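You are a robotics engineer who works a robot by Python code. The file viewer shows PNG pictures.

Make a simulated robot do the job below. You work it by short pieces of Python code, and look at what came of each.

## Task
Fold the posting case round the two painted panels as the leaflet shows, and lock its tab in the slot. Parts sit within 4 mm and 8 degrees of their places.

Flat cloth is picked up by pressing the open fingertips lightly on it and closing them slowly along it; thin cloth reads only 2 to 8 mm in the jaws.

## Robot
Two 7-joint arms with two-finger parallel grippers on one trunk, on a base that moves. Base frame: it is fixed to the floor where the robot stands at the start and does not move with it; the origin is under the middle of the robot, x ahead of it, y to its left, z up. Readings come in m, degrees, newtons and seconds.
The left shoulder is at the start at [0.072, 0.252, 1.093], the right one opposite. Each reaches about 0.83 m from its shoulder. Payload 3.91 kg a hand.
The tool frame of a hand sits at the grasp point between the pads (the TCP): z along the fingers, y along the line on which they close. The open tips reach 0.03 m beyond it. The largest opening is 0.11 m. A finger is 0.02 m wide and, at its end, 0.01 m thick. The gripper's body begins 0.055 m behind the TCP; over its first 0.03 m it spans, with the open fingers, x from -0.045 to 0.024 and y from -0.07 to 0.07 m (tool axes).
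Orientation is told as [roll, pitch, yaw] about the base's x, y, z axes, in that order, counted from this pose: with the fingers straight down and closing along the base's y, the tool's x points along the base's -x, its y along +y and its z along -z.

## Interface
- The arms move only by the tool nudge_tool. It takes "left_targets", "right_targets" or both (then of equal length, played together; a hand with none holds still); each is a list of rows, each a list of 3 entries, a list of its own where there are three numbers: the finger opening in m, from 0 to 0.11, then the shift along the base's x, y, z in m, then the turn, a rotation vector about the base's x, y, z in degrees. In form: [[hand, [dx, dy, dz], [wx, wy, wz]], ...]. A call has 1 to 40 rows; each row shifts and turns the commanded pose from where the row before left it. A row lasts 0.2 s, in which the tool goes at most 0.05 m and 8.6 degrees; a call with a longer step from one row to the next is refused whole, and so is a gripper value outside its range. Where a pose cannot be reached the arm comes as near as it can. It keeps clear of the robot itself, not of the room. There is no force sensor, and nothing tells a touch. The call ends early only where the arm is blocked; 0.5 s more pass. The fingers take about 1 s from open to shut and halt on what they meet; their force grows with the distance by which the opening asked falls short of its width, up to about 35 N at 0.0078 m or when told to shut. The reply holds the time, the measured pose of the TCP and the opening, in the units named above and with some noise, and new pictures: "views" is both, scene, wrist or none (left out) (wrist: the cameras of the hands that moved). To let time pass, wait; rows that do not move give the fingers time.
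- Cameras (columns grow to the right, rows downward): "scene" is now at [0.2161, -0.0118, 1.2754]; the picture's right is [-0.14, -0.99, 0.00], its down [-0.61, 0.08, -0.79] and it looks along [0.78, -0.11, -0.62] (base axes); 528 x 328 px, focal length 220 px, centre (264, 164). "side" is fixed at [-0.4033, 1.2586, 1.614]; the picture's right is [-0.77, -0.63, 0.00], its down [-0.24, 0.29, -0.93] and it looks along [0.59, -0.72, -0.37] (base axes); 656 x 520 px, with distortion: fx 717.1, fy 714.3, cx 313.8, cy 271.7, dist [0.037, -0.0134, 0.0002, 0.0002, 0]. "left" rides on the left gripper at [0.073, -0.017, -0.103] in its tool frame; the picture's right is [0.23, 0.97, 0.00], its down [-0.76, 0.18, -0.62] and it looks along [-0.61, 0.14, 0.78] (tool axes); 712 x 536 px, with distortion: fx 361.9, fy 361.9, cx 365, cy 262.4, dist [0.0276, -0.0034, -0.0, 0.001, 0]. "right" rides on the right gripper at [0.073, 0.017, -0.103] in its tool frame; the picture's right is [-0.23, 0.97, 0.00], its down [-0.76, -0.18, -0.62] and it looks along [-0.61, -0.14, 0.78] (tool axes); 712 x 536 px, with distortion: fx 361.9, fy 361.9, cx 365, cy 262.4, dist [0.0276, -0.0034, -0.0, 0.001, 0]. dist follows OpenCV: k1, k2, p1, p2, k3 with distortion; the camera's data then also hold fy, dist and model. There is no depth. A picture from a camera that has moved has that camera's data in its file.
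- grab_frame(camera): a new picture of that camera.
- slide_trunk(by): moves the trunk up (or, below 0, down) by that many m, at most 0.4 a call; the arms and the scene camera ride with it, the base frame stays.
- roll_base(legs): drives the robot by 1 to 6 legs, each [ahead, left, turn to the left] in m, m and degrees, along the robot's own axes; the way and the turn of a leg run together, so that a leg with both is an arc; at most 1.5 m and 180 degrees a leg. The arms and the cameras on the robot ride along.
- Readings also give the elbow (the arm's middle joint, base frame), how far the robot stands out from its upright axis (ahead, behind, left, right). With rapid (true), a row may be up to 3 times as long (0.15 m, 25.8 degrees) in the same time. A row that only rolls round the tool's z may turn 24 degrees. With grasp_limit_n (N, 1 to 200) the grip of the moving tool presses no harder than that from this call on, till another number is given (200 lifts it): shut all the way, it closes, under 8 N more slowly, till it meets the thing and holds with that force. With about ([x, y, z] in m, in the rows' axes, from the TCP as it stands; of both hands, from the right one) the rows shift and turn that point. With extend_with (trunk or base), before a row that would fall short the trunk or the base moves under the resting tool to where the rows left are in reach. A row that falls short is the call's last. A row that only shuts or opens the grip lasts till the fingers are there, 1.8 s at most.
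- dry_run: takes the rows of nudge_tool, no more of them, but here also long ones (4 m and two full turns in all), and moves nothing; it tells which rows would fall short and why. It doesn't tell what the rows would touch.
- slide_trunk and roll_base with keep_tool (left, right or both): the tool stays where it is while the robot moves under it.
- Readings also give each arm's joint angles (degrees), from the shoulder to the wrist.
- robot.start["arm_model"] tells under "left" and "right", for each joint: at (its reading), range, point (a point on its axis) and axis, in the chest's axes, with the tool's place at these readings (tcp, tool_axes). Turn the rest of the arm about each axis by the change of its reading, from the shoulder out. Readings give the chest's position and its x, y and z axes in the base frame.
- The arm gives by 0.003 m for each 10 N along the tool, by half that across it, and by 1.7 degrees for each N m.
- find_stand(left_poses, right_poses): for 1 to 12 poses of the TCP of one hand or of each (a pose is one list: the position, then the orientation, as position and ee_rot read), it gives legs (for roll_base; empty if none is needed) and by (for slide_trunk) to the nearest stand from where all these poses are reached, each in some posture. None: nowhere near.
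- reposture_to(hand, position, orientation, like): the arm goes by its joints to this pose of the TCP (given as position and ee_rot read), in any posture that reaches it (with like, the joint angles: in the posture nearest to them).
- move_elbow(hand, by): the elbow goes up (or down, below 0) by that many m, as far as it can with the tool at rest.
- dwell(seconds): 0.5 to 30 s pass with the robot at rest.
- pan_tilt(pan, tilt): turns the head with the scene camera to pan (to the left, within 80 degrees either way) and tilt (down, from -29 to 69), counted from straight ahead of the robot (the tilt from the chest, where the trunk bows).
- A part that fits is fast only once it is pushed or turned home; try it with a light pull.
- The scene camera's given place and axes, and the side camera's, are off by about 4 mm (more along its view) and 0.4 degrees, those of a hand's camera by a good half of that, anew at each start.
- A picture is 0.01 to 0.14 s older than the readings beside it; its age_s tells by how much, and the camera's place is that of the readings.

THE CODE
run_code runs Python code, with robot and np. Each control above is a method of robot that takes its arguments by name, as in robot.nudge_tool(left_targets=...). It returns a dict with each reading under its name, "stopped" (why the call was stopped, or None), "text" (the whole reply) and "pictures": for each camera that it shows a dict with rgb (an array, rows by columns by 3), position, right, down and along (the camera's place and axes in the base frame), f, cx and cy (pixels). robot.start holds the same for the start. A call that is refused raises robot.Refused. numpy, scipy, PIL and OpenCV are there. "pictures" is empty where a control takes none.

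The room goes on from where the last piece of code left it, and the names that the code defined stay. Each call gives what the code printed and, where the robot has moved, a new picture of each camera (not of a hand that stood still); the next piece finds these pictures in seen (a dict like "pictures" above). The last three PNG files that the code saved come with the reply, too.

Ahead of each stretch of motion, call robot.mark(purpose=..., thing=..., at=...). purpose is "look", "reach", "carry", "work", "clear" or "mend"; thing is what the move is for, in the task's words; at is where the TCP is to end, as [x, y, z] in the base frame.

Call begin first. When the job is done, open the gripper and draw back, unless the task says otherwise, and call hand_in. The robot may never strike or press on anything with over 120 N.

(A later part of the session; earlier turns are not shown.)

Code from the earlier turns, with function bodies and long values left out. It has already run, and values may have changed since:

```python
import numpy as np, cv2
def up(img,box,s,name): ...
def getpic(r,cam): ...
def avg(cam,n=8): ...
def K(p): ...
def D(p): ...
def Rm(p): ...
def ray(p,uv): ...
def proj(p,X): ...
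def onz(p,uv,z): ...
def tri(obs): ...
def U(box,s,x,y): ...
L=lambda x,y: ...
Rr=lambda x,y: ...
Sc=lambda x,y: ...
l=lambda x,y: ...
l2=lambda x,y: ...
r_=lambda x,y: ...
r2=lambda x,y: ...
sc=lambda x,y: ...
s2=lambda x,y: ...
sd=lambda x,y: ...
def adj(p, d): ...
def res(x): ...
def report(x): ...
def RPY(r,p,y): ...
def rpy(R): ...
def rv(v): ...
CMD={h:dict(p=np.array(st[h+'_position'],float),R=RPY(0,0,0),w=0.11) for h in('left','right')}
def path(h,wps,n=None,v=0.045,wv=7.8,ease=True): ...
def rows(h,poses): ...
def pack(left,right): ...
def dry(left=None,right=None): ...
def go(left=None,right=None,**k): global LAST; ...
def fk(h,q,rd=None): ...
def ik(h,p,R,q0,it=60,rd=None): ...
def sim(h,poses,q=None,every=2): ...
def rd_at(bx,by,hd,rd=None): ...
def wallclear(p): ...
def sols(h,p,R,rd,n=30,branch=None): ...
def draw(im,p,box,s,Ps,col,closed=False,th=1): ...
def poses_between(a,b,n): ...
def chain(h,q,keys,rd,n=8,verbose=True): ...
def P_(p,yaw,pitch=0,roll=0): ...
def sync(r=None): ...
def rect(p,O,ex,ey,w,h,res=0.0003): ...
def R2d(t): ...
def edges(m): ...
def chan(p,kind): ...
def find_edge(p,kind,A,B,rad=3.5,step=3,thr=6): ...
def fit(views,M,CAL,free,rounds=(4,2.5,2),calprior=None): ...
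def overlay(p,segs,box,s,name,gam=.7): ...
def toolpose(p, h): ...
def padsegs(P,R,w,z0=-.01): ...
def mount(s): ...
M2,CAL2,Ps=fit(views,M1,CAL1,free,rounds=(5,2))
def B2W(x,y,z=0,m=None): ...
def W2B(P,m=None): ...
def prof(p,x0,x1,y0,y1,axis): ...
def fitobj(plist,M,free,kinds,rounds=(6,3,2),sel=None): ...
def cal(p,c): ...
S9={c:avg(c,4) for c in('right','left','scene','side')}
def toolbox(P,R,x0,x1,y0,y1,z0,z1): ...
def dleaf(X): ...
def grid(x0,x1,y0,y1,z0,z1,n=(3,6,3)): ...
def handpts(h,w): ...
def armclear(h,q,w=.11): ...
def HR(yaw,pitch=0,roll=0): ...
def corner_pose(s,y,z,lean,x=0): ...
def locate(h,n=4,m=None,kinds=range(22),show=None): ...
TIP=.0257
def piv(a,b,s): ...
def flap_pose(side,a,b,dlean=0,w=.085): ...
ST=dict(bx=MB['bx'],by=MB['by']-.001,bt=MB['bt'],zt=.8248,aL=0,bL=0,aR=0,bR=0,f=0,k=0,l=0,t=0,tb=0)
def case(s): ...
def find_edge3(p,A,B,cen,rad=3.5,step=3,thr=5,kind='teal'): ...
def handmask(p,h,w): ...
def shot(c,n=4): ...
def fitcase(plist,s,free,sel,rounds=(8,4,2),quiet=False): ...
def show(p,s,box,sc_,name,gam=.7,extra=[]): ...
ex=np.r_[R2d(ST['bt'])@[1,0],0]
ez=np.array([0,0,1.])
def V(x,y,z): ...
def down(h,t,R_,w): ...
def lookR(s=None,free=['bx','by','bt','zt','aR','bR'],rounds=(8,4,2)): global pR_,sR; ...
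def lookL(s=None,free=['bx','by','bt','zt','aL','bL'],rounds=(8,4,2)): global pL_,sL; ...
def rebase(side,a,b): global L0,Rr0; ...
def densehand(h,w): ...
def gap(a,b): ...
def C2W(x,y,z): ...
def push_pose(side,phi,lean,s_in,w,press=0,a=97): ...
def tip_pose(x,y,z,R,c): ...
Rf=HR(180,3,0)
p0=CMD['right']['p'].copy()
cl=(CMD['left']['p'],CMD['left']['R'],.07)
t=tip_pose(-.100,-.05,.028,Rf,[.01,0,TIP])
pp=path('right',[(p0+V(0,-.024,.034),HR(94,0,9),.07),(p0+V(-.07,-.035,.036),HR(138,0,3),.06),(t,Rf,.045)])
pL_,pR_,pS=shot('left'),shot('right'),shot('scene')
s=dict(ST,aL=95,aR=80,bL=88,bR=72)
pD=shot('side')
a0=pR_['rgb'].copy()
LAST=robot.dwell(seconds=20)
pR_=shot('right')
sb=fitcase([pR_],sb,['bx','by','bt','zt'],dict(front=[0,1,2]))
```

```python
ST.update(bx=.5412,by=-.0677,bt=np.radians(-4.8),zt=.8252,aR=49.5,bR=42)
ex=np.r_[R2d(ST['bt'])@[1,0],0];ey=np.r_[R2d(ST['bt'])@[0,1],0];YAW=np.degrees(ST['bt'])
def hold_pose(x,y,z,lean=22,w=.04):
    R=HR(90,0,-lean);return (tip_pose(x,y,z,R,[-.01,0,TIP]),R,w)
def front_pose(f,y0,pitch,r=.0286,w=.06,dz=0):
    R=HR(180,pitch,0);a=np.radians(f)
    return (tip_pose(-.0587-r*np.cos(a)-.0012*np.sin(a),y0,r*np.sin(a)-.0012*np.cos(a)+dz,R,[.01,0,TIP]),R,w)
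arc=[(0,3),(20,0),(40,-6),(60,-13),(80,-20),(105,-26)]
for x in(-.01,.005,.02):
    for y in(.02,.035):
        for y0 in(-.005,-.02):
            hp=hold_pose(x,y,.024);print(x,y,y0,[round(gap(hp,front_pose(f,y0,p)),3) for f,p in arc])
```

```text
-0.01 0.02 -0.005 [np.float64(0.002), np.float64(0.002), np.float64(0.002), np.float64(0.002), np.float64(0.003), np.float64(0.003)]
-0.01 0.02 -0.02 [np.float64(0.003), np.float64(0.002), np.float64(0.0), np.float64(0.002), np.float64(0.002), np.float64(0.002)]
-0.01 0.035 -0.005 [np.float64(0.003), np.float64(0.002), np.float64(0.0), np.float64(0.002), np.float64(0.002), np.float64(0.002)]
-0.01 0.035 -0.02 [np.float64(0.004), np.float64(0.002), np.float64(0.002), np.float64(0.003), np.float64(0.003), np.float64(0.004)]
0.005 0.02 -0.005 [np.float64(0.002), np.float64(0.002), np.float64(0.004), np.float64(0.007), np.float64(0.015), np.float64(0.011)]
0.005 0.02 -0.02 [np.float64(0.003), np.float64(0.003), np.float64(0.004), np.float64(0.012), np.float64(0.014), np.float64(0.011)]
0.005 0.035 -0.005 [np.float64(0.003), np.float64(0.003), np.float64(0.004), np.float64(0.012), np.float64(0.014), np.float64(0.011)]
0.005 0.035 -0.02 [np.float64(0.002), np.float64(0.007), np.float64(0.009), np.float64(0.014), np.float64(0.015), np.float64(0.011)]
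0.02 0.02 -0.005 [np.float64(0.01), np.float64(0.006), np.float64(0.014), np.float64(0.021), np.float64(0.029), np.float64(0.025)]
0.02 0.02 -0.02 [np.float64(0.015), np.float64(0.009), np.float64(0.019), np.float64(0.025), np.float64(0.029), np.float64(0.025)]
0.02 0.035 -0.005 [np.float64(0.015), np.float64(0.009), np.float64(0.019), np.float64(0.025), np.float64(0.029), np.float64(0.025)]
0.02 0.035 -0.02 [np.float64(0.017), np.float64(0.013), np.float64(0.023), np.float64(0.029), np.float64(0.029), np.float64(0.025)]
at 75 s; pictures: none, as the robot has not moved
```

```python
hp=hold_pose(.028,.018,.024,22,.025)
print([round(gap(hp,front_pose(f,-.012,p,w=.08)),3) for f,p in arc])
l0=CMD['left']['p'].copy()
pl=path('left',[(l0+V(.012,-.002,.018),None,.06),(hp[0]+V(0,.004,.02),hp[1],.035),(hp[0]+V(0,0,-.001),hp[1],.025)],n=8)
f0=front_pose(0,-.012,3,r=.0316,w=.08)
pr=path('right',[(f0[0]+V(-.008,-.004,.02),f0[1],.075),(f0[0]+V(0,0,.0025),f0[1],.08)],n=8)
print([round(gap(a,b),3) for a,b in zip(pl,pr)])
q=LAST['left_joint angles']
for p,R,w in pl:q,e=ik('left',p,R,q)
print(q,armclear('left',q,.03))
robot.mark(purpose='reach',thing='front wall of the posting case',at=list(f0[0]))
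go(pl,pr,grasp_limit_n=15)
pL_,pR_,pS=shot('left'),shot('right'),shot('scene')
sb=fitcase([pR_],ST,['bx','by','bt','zt'],dict(front=[0,1,2]));print(W2B(pR_['tcp'][0],sb),rpy(pR_['tcp'][1]),W2B(f0[0],ST))
s=dict(ST,aL=49.5,bL=42)
show(pL_,s,(100,0,712,330),2.4,'b.png');show(pR_,dict(sb,aL=49.5,bL=42),(0,0,712,380),2.1,'a.png',.6);show(pS,s,(200,165,370,300),8,'c.png')
```

```text
[np.float64(0.013), np.float64(0.015), np.float64(0.023), np.float64(0.03), np.float64(0.037), np.float64(0.033)]
[np.float64(0.033), np.float64(0.03), np.float64(0.029), np.float64(0.027), np.float64(0.025), np.float64(0.022), np.float64(0.016), np.float64(0.013)]
[118.415   12.9328 -95.6351  86.5065 -84.7944  62.7911 -17.2609] (np.float64(0.075), np.float64(0.007), np.float64(0.089))
left [0.5705, -0.0536, 0.8758] [0.0, 21.8, 85.2] w 0.0297 err mm [-0.1 -1.8  0. ] deg [ 0.2 -0.   0. ] elbow [0.4922, 0.3142, 1.0807] q [118.7, 12.7, -94.8, 86.4, -84.9, 63.6, -17.0]
right [0.4397, -0.0703, 0.8541] [0.2, -3.3, 174.9] w 0.0804 err mm [-1.9  1.1  1.4] deg [-0.2  0.3 -0.3] elbow [0.3883, -0.3746, 1.0505] q [112.3, 30.9, -90.7, 120.7, -95.0, 89.5, 89.2]
t 77.3 stopped None out [0.574, 0.305, 0.359, 0.457] chest [0.1151, 0.0524, 1.1032]
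n [182] rms 0.19 {'bx': 541.3, 'by': -68.4, 'bt': -4.7, 'zt': 825.9}
[-0.1014 -0.013   0.0278] [  0.1716  -3.343  174.9017] [-0.0989 -0.012   0.025 ]
at 77 s; pictures: scene, right, left, side, b.png, a.png, c.png
```

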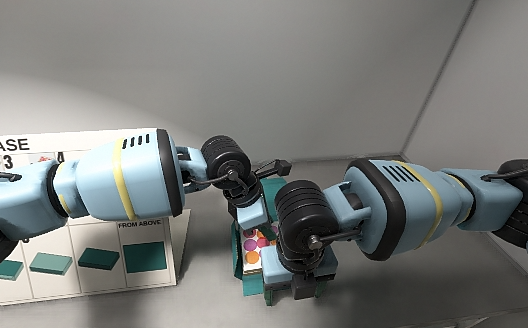

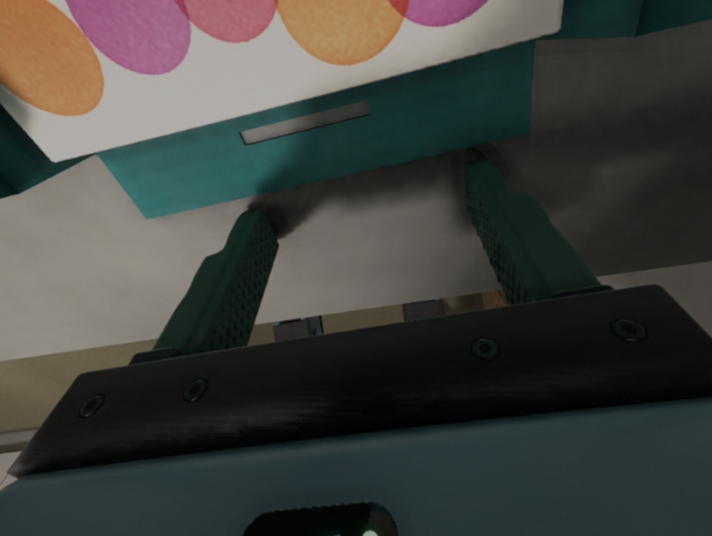

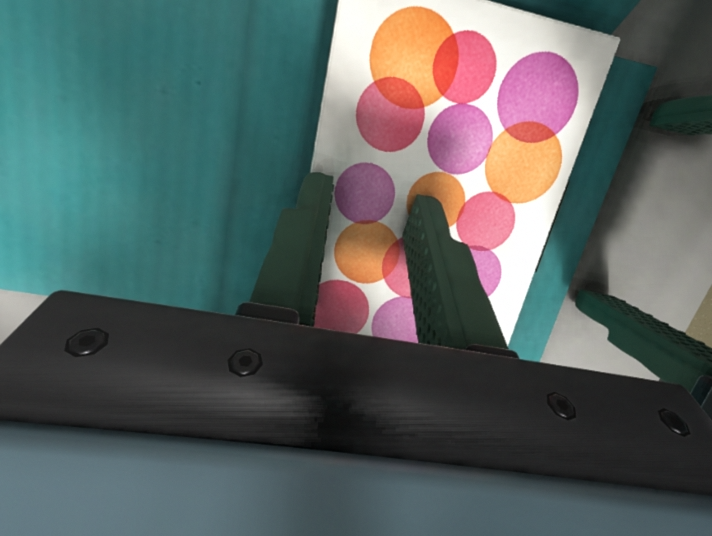

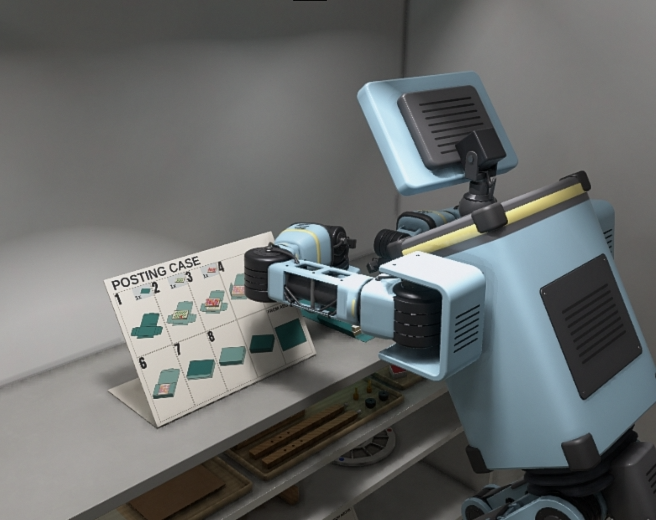

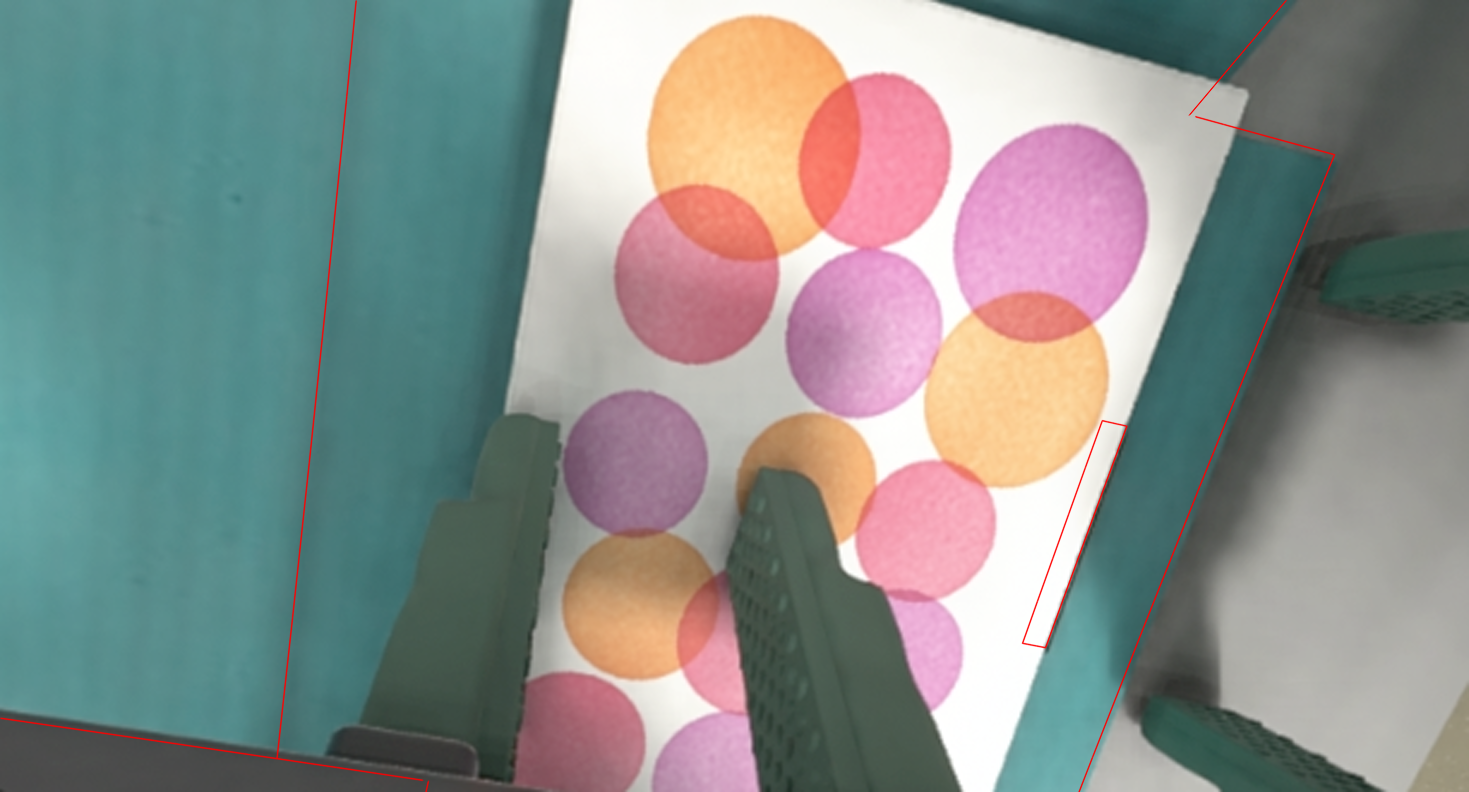

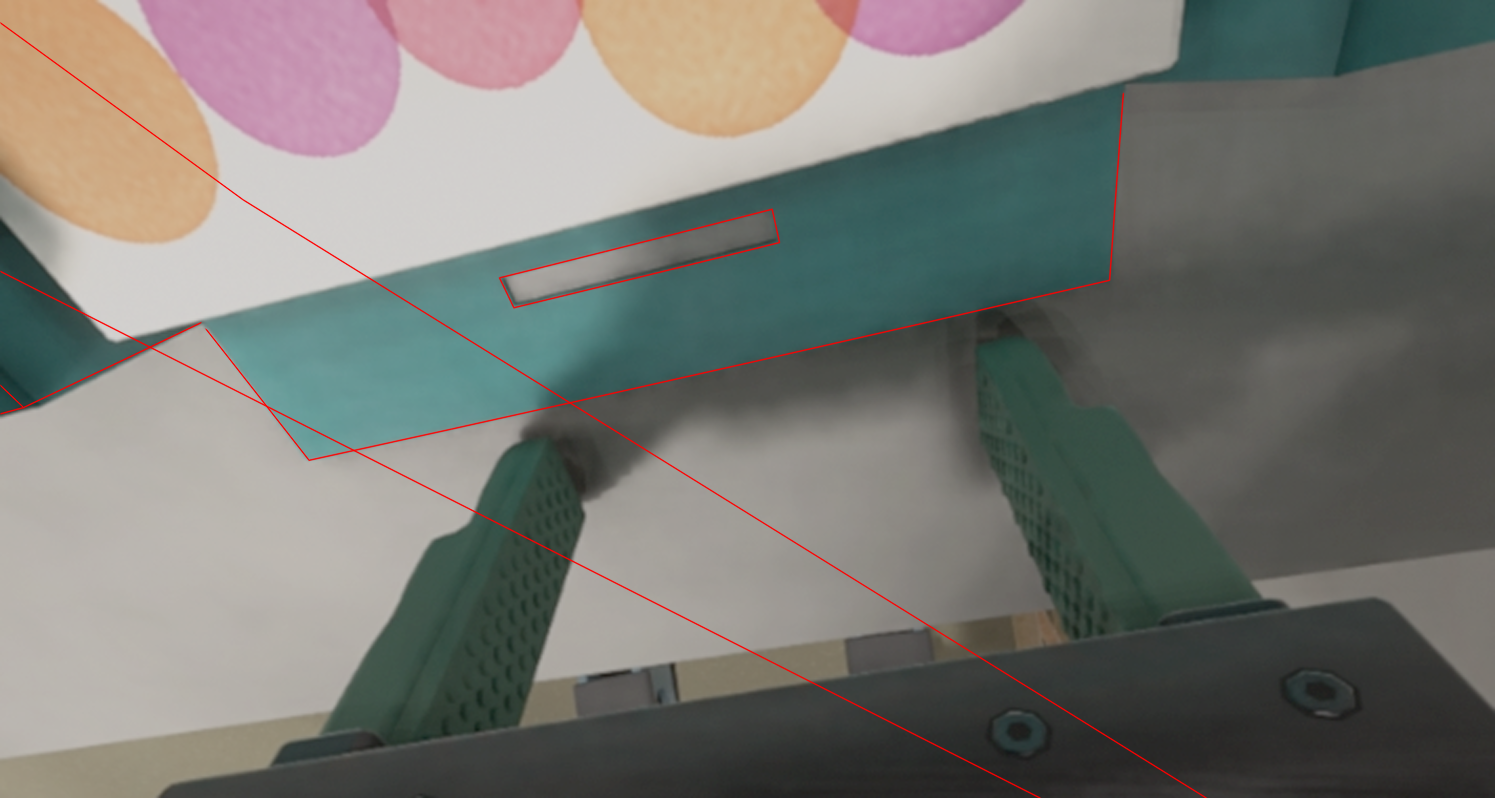

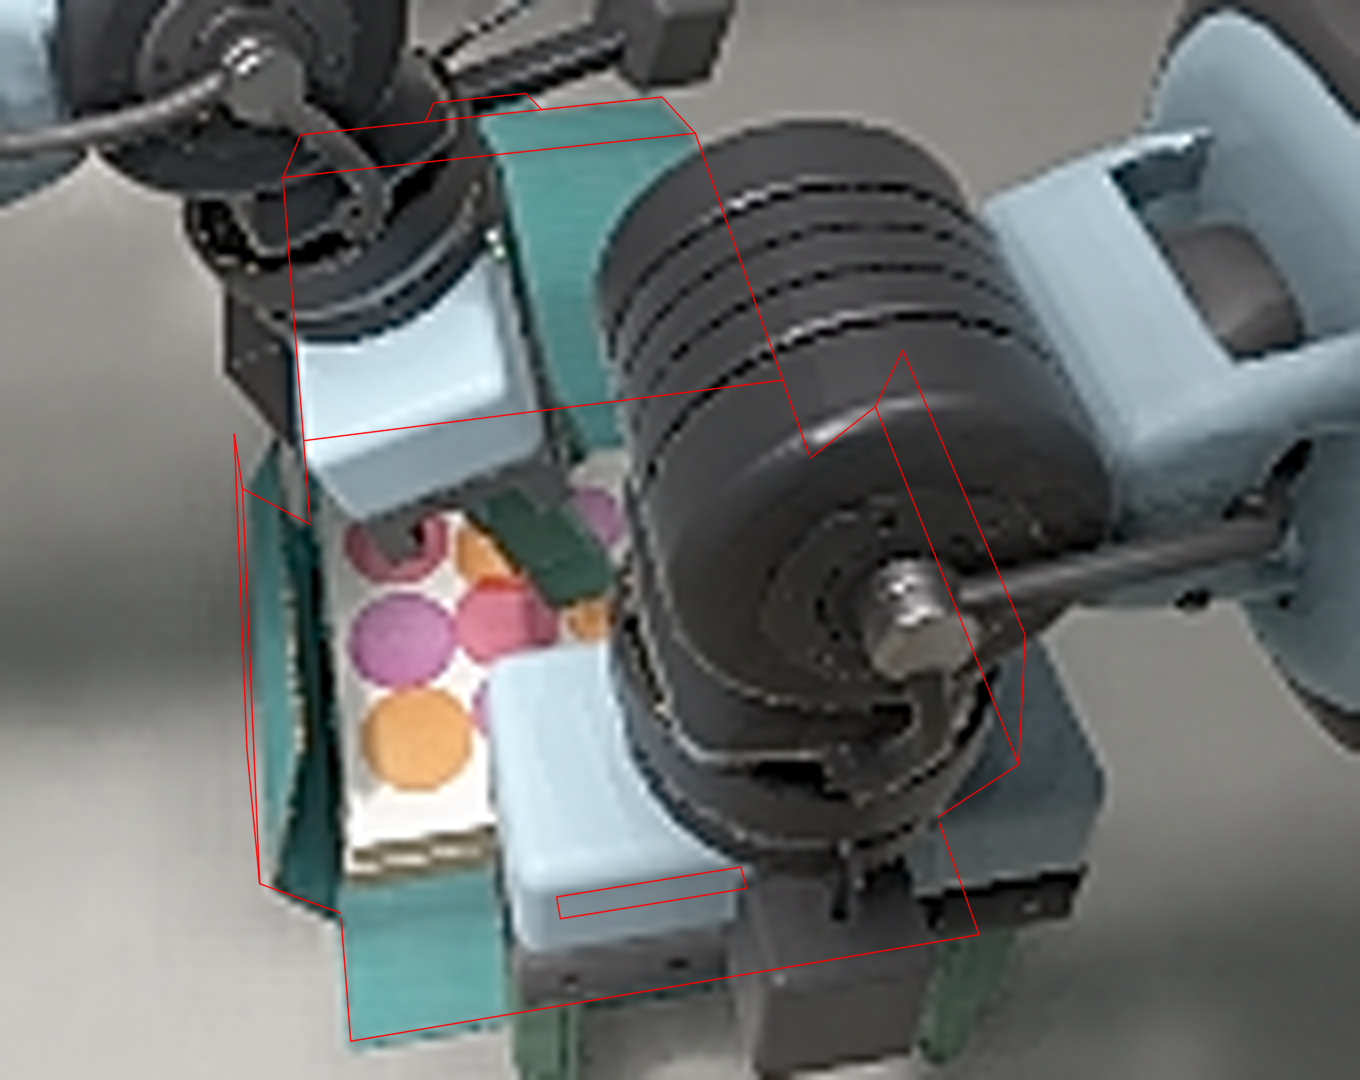

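```python
sl=fitcase([pR_],dict(sb,aL=52,bL=50),['aL','bL'],dict(wallL=[0],flapL=[0]),rounds=(5,3,2))
pD=shot('side')
up(np.hstack([S9['side']['rgb'][220:440,95:330],pD['rgb'][220:440,95:330]]),(0,0,470,220),3.2,'a.png')
segs=[]
for a,b in((52,48),(54,52),(56,56)):
    C=case(dict(ST,aL=a,bL=b));segs+=[C['flapL']]
overlay(pS,segs,(222,210,262,285),16,'b.png')
print(armclear('left',LAST['left_joint angles'],.03))
```

```text
n [27] rms 0.15 {'aL': 57.8, 'bL': 50.0}
(np.float64(0.077), np.float64(0.008), np.float64(0.087))
at 77 s; pictures: a.png, b.png
```

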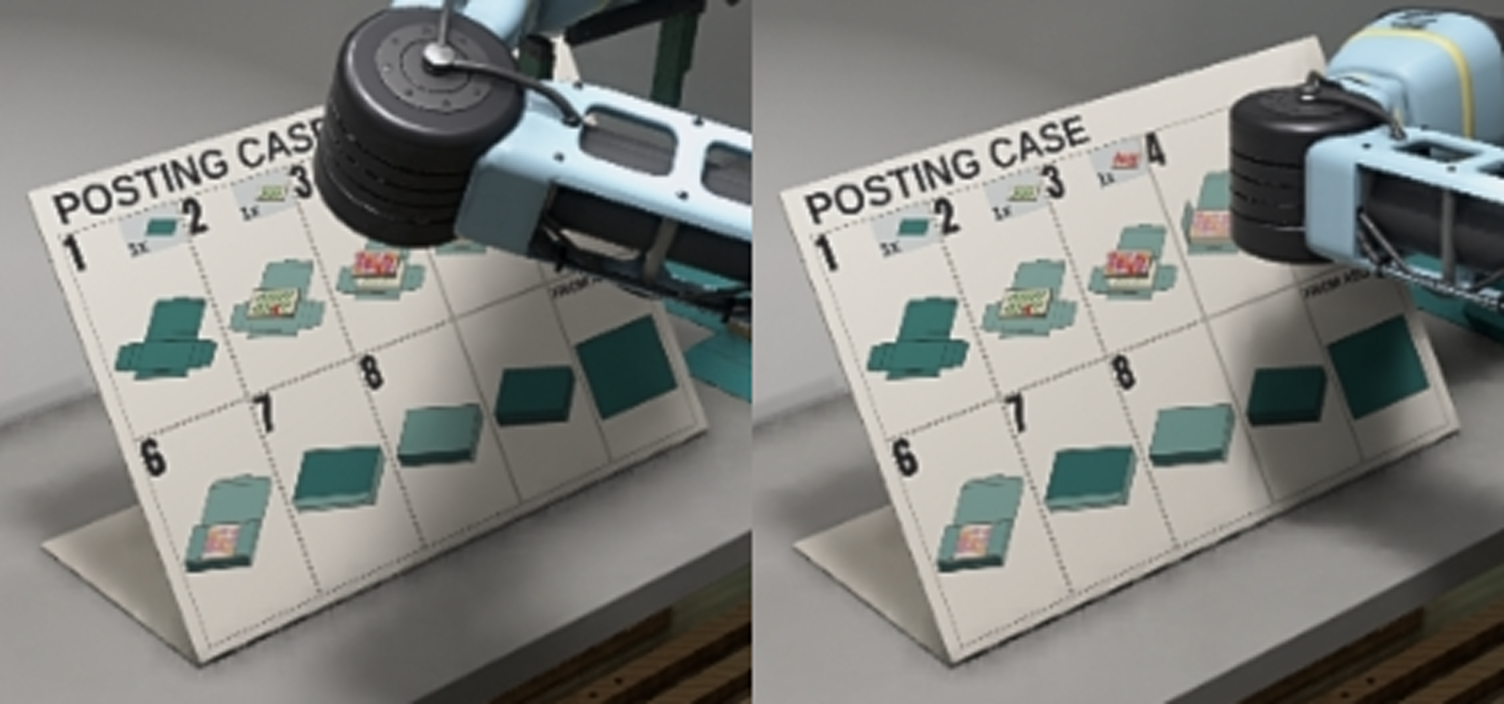

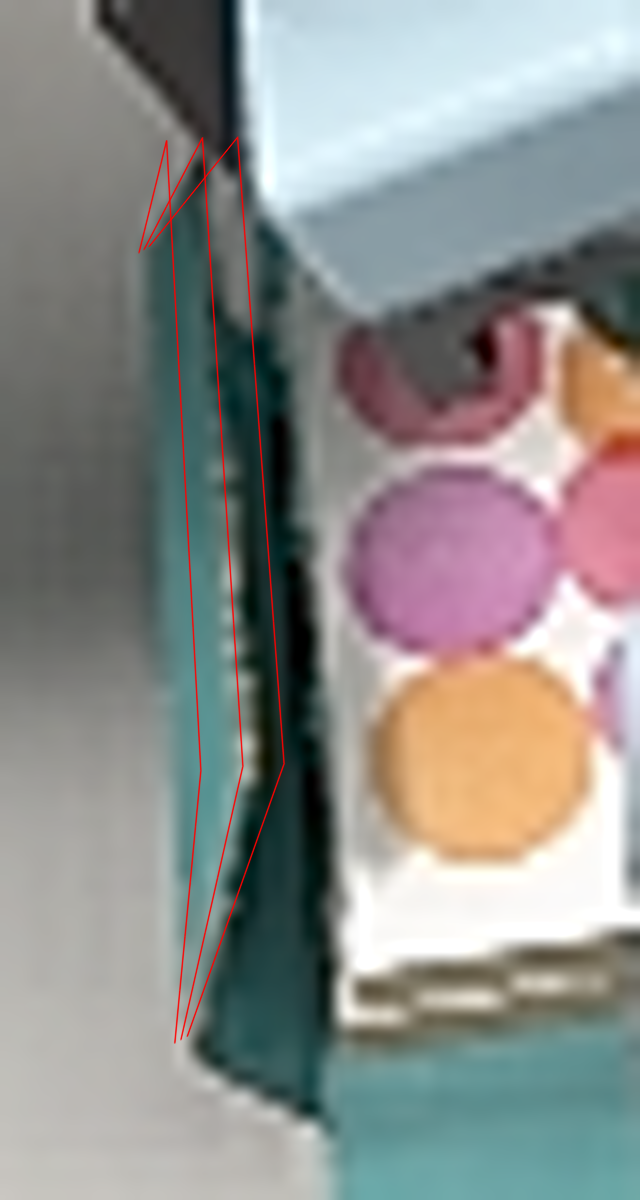

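```python
ST.update(aL=56.5,bL=50)
robot.mark(purpose='work',thing='front wall of the posting case',at=list(front_pose(100,-.012,-25,r=.022)[0]))
LAST=robot.move_elbow(hand='left',by=0.04);print(LAST['left_position'],LAST['left_elbow'],armclear('left',LAST['left_joint angles'],.03))
OF=V(.0025,.001,-.0003);Ry=rv([0,0,.35])
def fp(f,pitch,r,dz=0):
    p,R,w=front_pose(f,-.012,pitch,r=r,w=.08,dz=dz);return (p+OF,Ry@R,w)
l0=CMD['left']['p'].copy();RLh=CMD['left']['R']
pl=[(l0-ez*z,RLh,.025) for z in(.003,.005,.005)]
pr=[fp(0,3,.031,-.0008),fp(0,3,.0285,-.0008),fp(0,3,.0263,-.0006)]
go(pl,pr)
pR_=shot('right');sb=fitcase([pR_],ST,['bx','by','bt','zt'],dict(front=[0,1,2]));print(W2B(pR_['tcp'][0],sb),rpy(pR_['tcp'][1]))
up((255*(pR_['rgb']/255.)**.5).astype(np.uint8),(200,110,560,280),4.3,'a.png')
pL_=shot('left');up(pL_['rgb'],(540,60,712,340),4,'b.png')
```

```text
[0.5706, -0.0539, 0.8758] [0.4888, 0.3044, 1.1282] (np.float64(0.079), np.float64(0.016), np.float64(0.11))
left [0.5706, -0.0538, 0.8755] [-0.3, 22.2, 85.2] w 0.0251 err mm [-0.  -2.   4.7] deg [-0.2 -0.3  0.1] elbow [0.4902, 0.3041, 1.1263] q [127.4, 11.1, -107.1, 86.4, -74.5, 53.6, -19.0]
right [0.4444, -0.071, 0.8525] [0.1, -3.6, 175.4] w 0.0804 err mm [-5.1  0.   3.2] deg [-0.1  0.6 -0.1] elbow [0.3913, -0.3738, 1.0516] q [111.8, 30.6, -90.9, 119.0, -95.2, 89.2, 87.4]
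t 79.3 stopped None out [0.574, 0.305, 0.357, 0.455] chest [0.114, 0.0521, 1.1043]
n [139] rms 0.21 {'bx': 541.2, 'by': -67.9, 'bt': -4.7, 'zt': 825.2}
[-0.096  -0.0118  0.0248] [  0.175   -3.5462 175.3908]
at 79 s; pictures: scene, right, left, side, a.png, b.png
```

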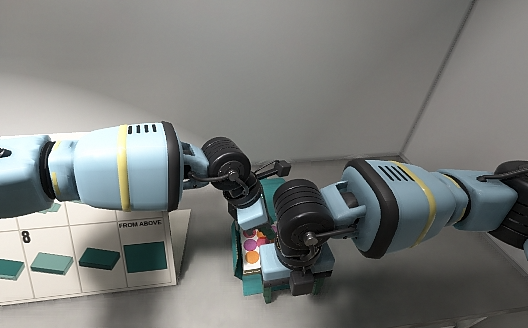

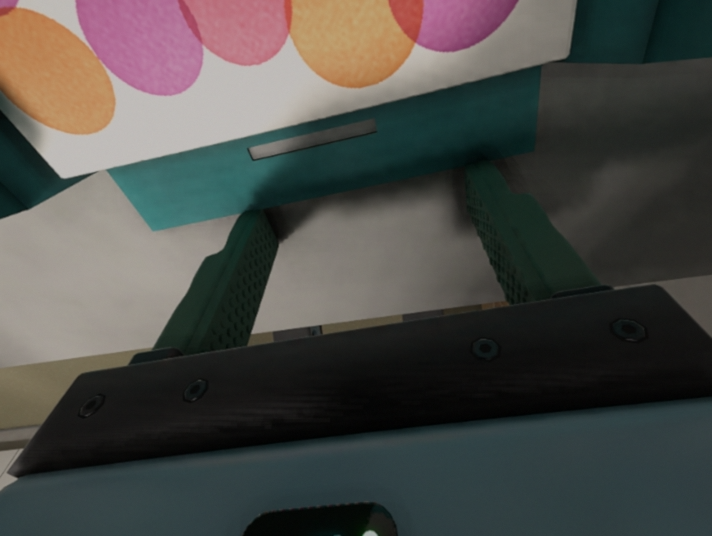

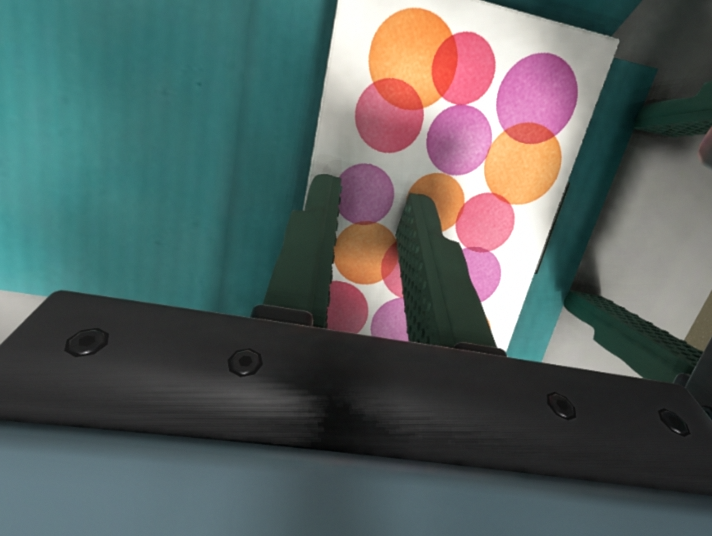

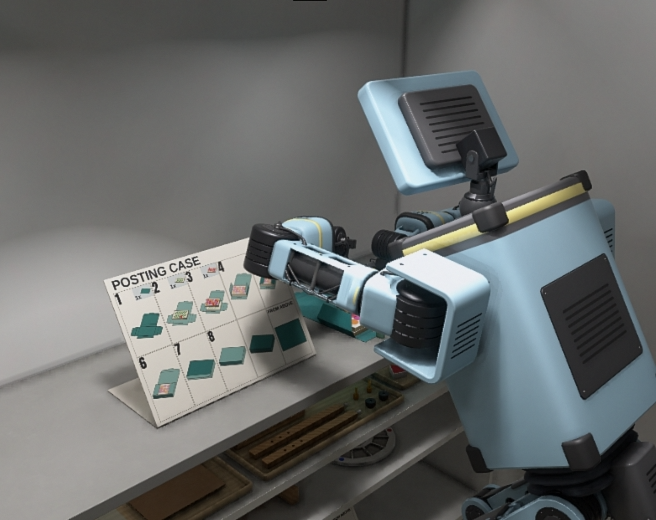

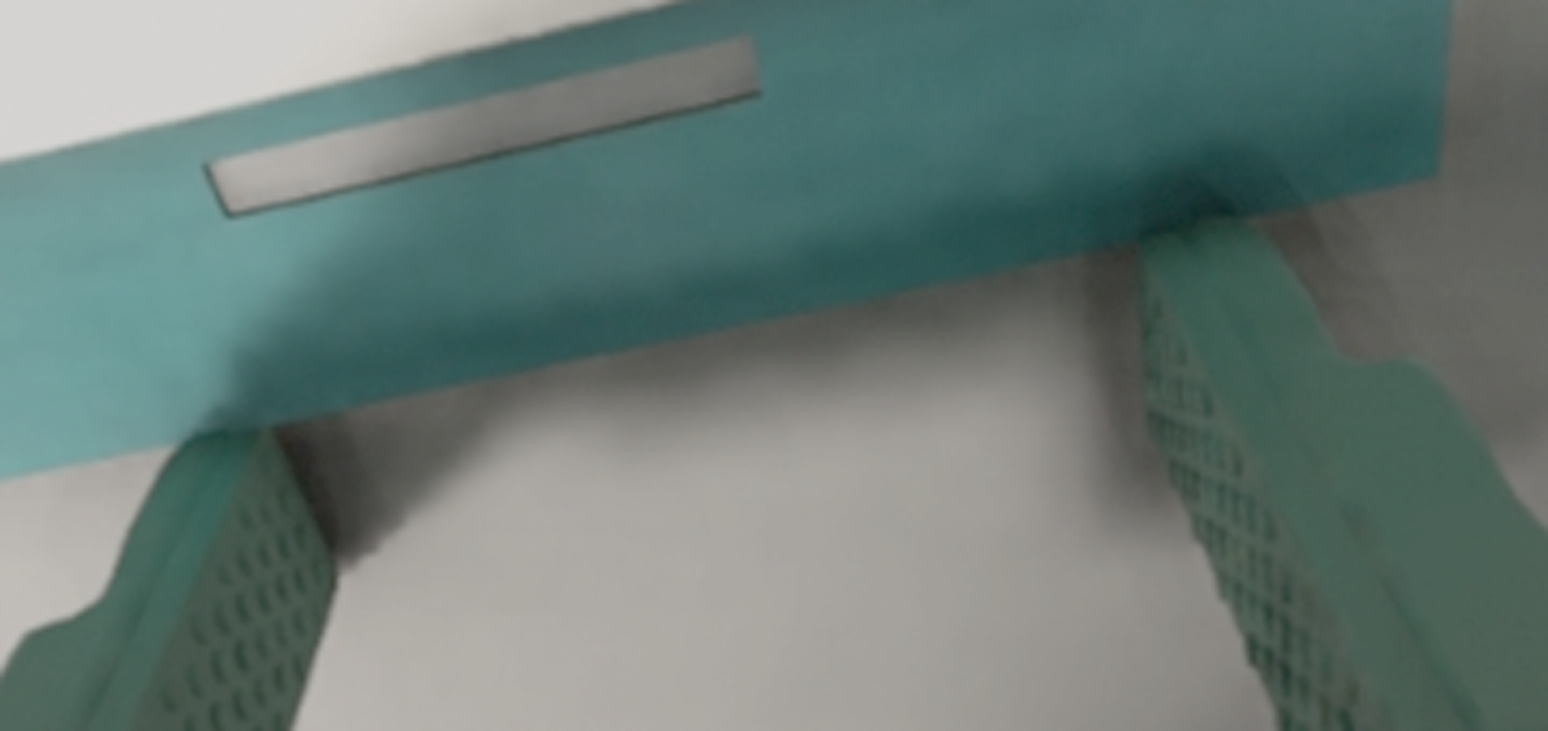

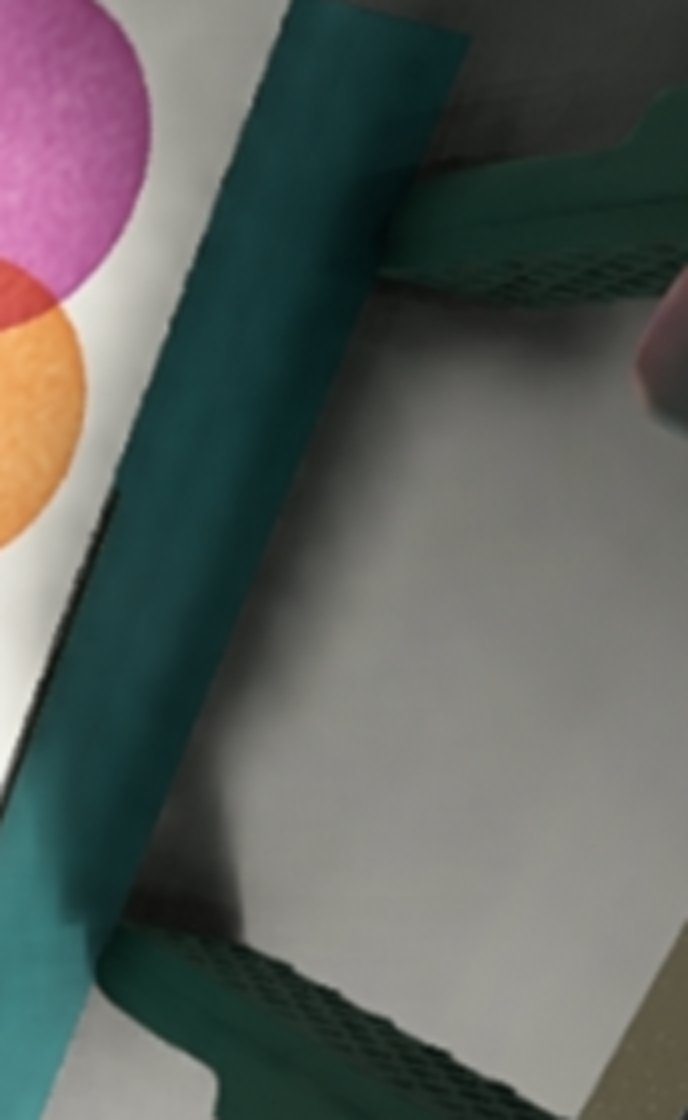

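```python
seq=[(4,3,.0263),(12,2,.0264),(22,0,.0265),(34,-3,.0266),(46,-7,.0266),(57,-11,.0264),(66,-14,.0255)]
pr=[fp(*a) for a in seq];cl=(CMD['left']['p'],RLh,.025);print([round(gap(cl,b),3) for b in pr])
go(None,pr)
pR_=shot('right');print(W2B(pR_['tcp'][0],ST))
show(pR_,dict(ST,f=66),(0,0,712,380),2.1,'a.png',.6)
pL_=shot('left');show(pL_,dict(ST,f=66),(440,0,712,400),3,'b.png')
```

```text
[np.float64(0.006), np.float64(0.006), np.float64(0.01), np.float64(0.014), np.float64(0.019), np.float64(0.023), np.float64(0.026)]
right [0.4556, -0.0716, 0.8704] [-0.1, 13.9, 175.3] w 0.0802 err mm [-1.4  0.1  0.2] deg [ 0.1  0.1 -0.2] elbow [0.3927, -0.3769, 1.0632] q [114.7, 31.1, -92.4, 128.4, -110.7, 90.3, 96.6]
t 81.9 stopped None out [0.574, 0.305, 0.357, 0.459] chest [0.1145, 0.0525, 1.1039]
[-0.0838 -0.0121  0.0448]
at 82 s; pictures: scene, right, side, a.png, b.png
```

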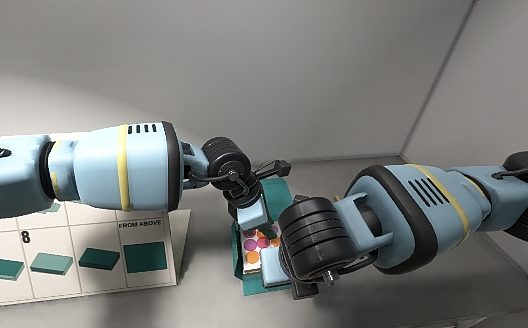

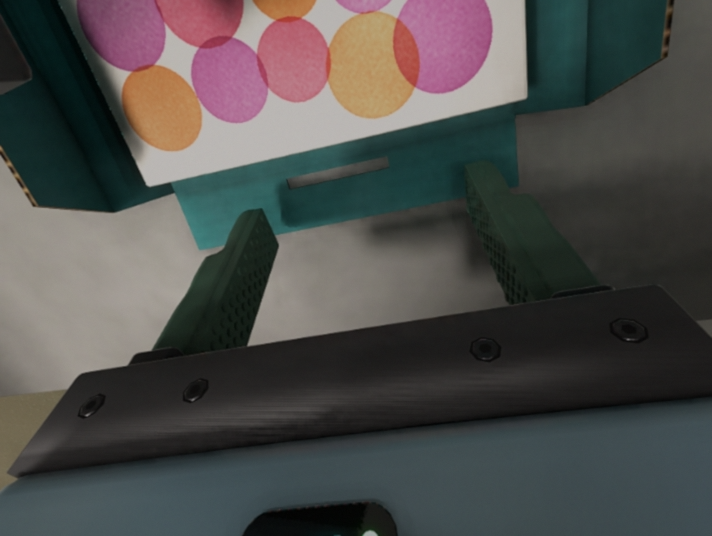

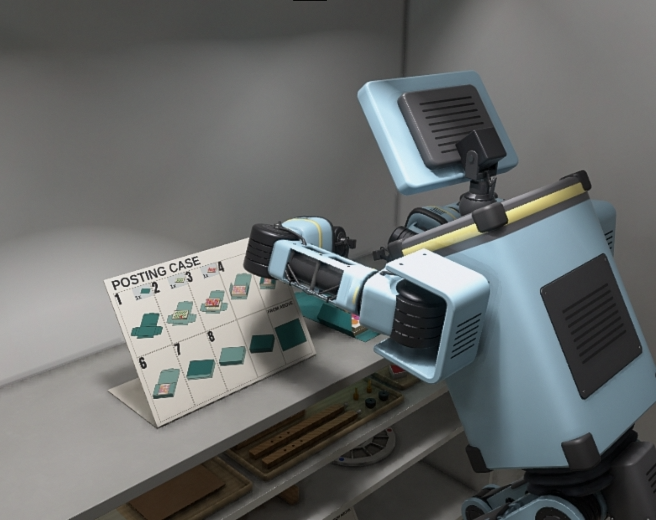

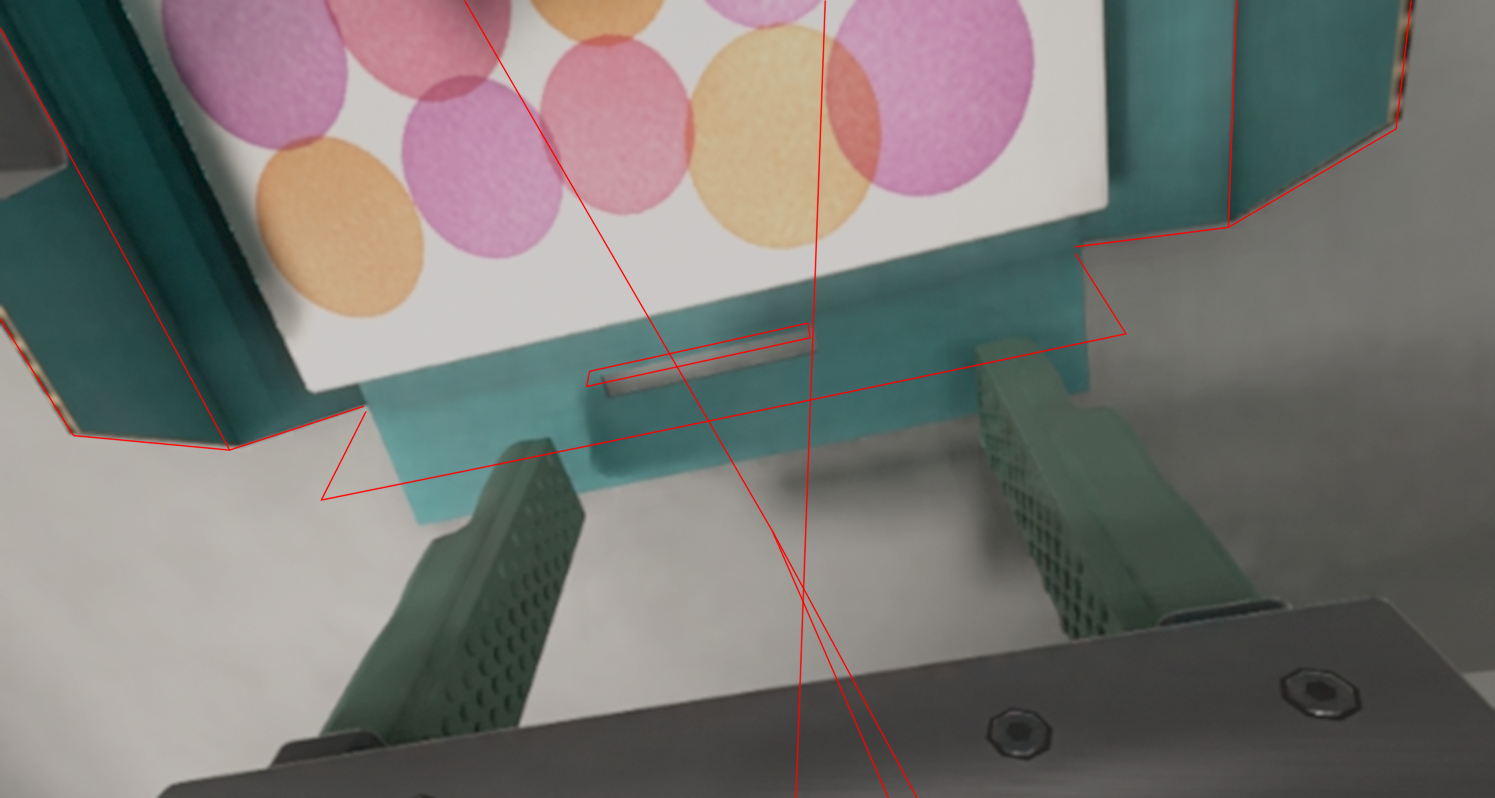

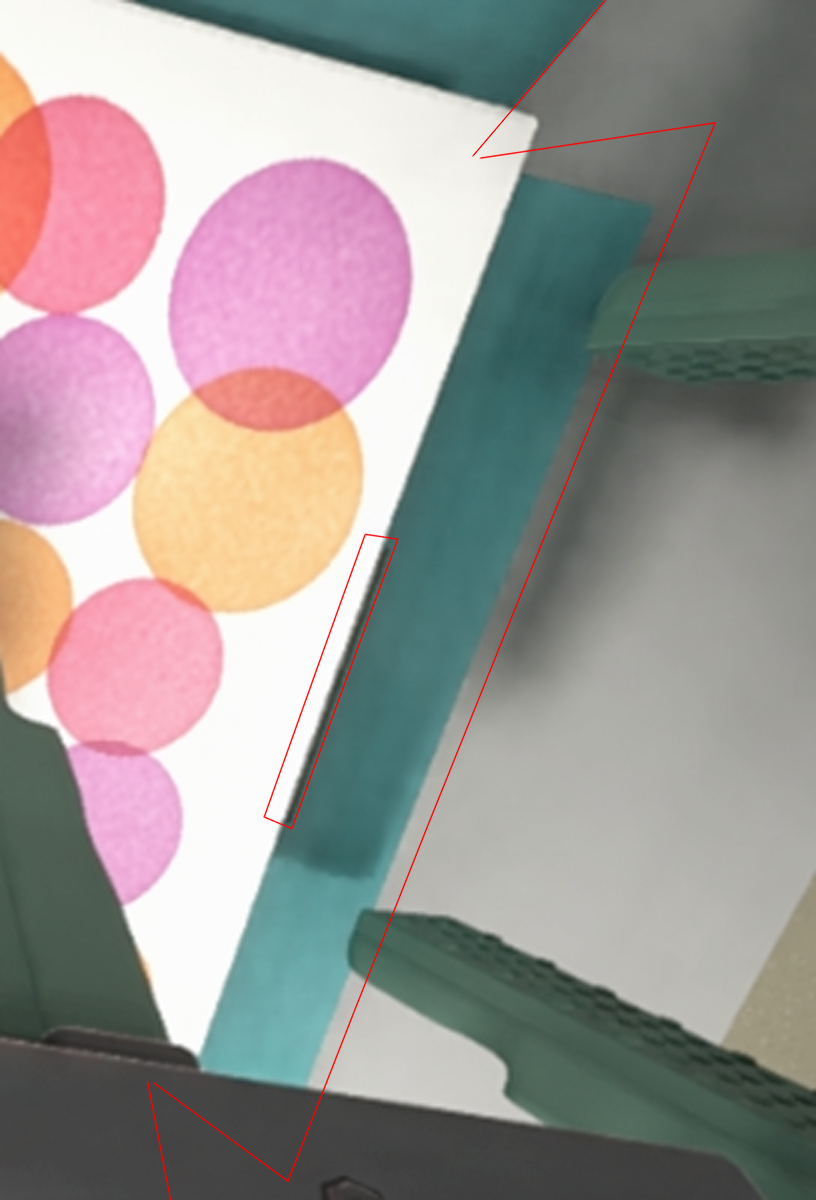

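```python
sb=fitcase([pR_],dict(ST,f=1),['bx','by','bt','zt','f','aL','bL','aR','bR'],dict(front=[0,1,2],wallL=[0],flapL=[0],wallR=[2],flapR=[2]),rounds=(4,2,2))
sb2=fitcase([pR_],dict(sb,f=0),['bx','by','bt','zt','f'],dict(front=[0,1,2]),rounds=(3,2))
sb3=fitcase([pL_],dict(ST,f=0),['bx','by','bt','zt','f'],dict(front=[0,1],lid=[0],back=[0]),rounds=(4,2))
m=dict(M2);m.update(cx=.5432,cy=-.0678,ct=np.radians(-94.7),zp=.8487)
mp=fitobj([pR_],m,['cx','cy','ct','zp'],range(26,30));print(W2B([mp['cx'],mp['cy'],mp['zp']],sb))
mp=fitobj([pL_],m,['cx','cy','ct','zp'],range(26,30));print(W2B([mp['cx'],mp['cy'],mp['zp']],sb3))
pD=shot('side');up(pD['rgb'],(300,290,400,350),14,'a.png');pS=shot('scene');up(pS['rgb'],(225,255,305,305),16,'b.png')
```

```text
n [191] rms 0.16 {'bx': 541.8, 'by': -68.7, 'bt': -4.7, 'zt': 825.1, 'f': 3.0, 'aL': 66.7, 'bL': 38.2, 'aR': 56.5, 'bR': 36.1}
n [95] rms 0.08 {'bx': 541.8, 'by': -68.7, 'bt': -4.7, 'zt': 825.4, 'f': 2.1}
n [102] rms 0.07 {'bx': 541.7, 'by': -67.1, 'bt': -4.7, 'zt': 824.7, 'f': 3.1}
[1] rms 0.08 {'cx': 543.75, 'cy': -67.81, 'ct': -94.62, 'zp': 848.69}
[0.0019 0.001  0.0236]
[3] rms 0.11 {'cx': 543.59, 'cy': -68.2, 'ct': -94.74, 'zp': 848.51}
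[ 0.002  -0.0009  0.0238]
at 82 s; pictures: a.png, b.png
```

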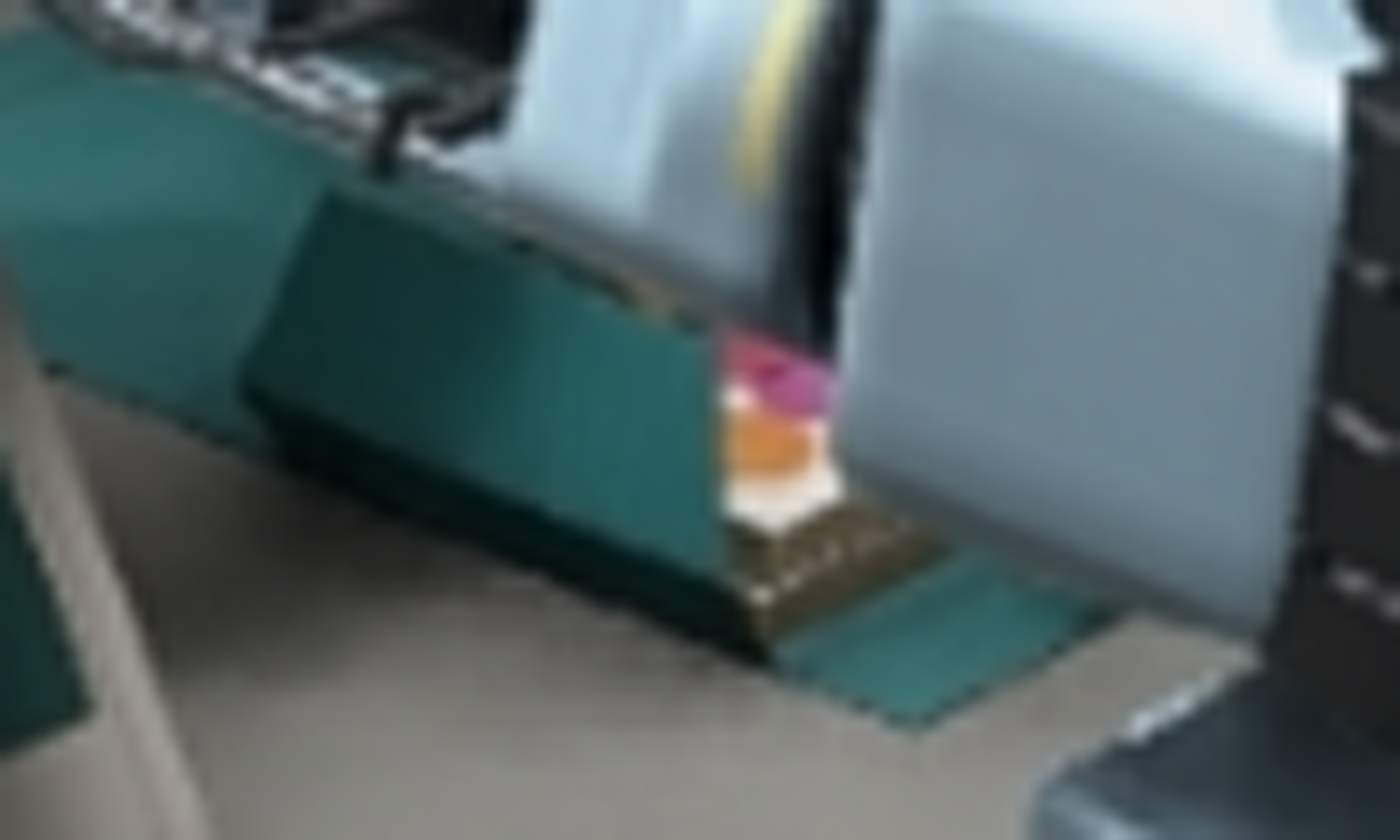

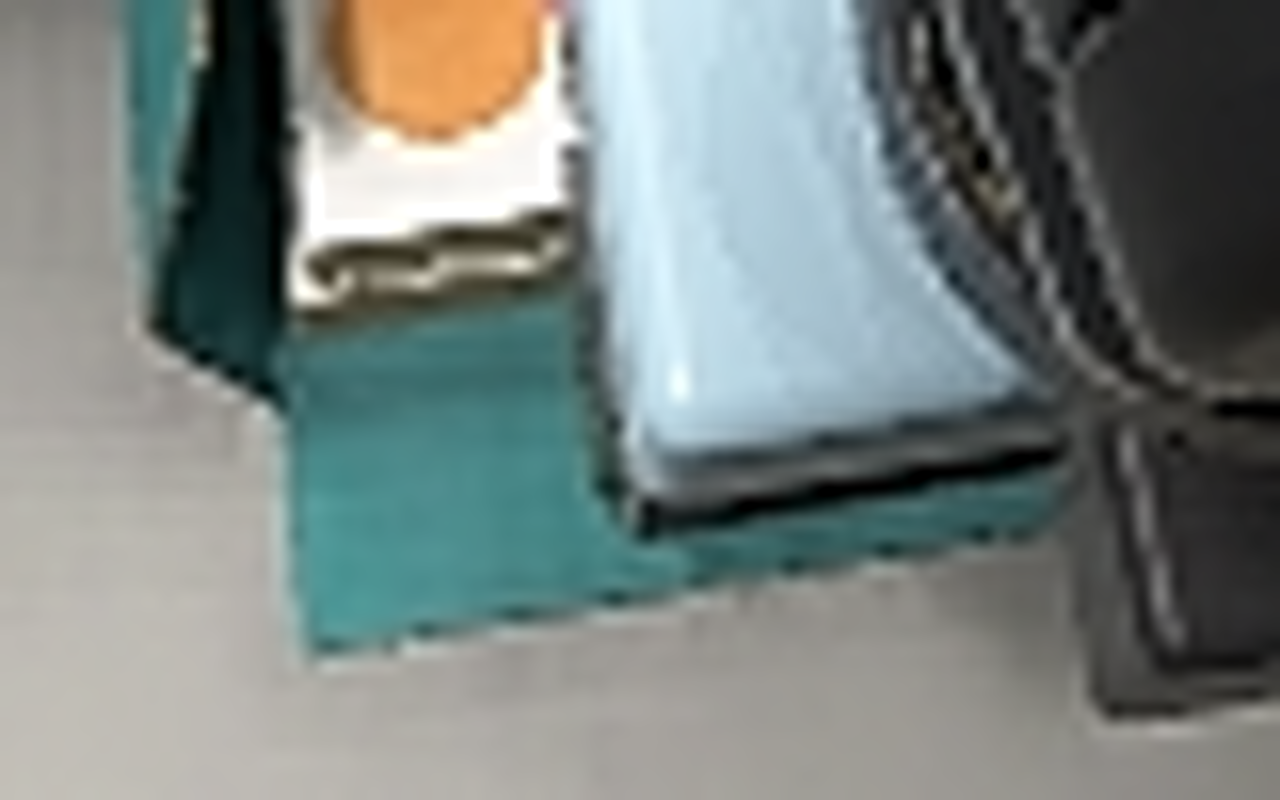

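```python
ST.update(bx=.5417,by=-.068,f=2.7)
def fp(f,pitch,r,dz=0,drop=0):
    R=HR(180,pitch,0);a=np.radians(f)
    return (tip_pose(-.0587-r*np.cos(a)-.0012*np.sin(a),-.012,r*np.sin(a)-.0012*np.cos(a)+dz-drop,R,[.01,0,TIP])+OF,Ry@R,.08)
OF=V(.0018,.001,-.0001)
robot.mark(purpose='mend',thing='front wall of the posting case',at=list(fp(0,0,.027)[0]))
pr=[fp(42,-10,.031),fp(24,-5,.035),fp(8,-1,.034),fp(0,0,.032,-.0005),fp(0,0,.029,-.0007),fp(0,0,.0266,-.0005)]
print([round(gap(cl,b),3) for b in pr])
go(None,pr)
pR_=shot('right');sb=fitcase([pR_],ST,['bx','by','bt','zt','f'],dict(front=[0,1,2]));print(W2B(pR_['tcp'][0],sb),rpy(pR_['tcp'][1]))
up((255*(pR_['rgb']/255.)**.5).astype(np.uint8),(200,110,560,280),4.3,'a.png')
```

```text
[np.float64(0.029), np.float64(0.028), np.float64(0.02), np.float64(0.016), np.float64(0.014), np.float64(0.012)]
right [0.4435, -0.07, 0.8493] [0.0, -0.6, 175.4] w 0.0801 err mm [-4.1  1.1  0.2] deg [ 0.   0.6 -0.1] elbow [0.3889, -0.3744, 1.0517] q [112.0, 30.7, -91.6, 121.1, -98.3, 88.7, 89.3]
t 83.5 stopped None out [0.574, 0.305, 0.357, 0.456] chest [0.1149, 0.0521, 1.105]
n [145] rms 0.11 {'bx': 541.8, 'by': -68.0, 'bt': -4.6, 'zt': 823.6, 'f': 2.2}
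[-0.0975 -0.011   0.0245] [  0.0306  -0.4651 175.4909]
at 84 s; pictures: scene, right, side, a.png
```

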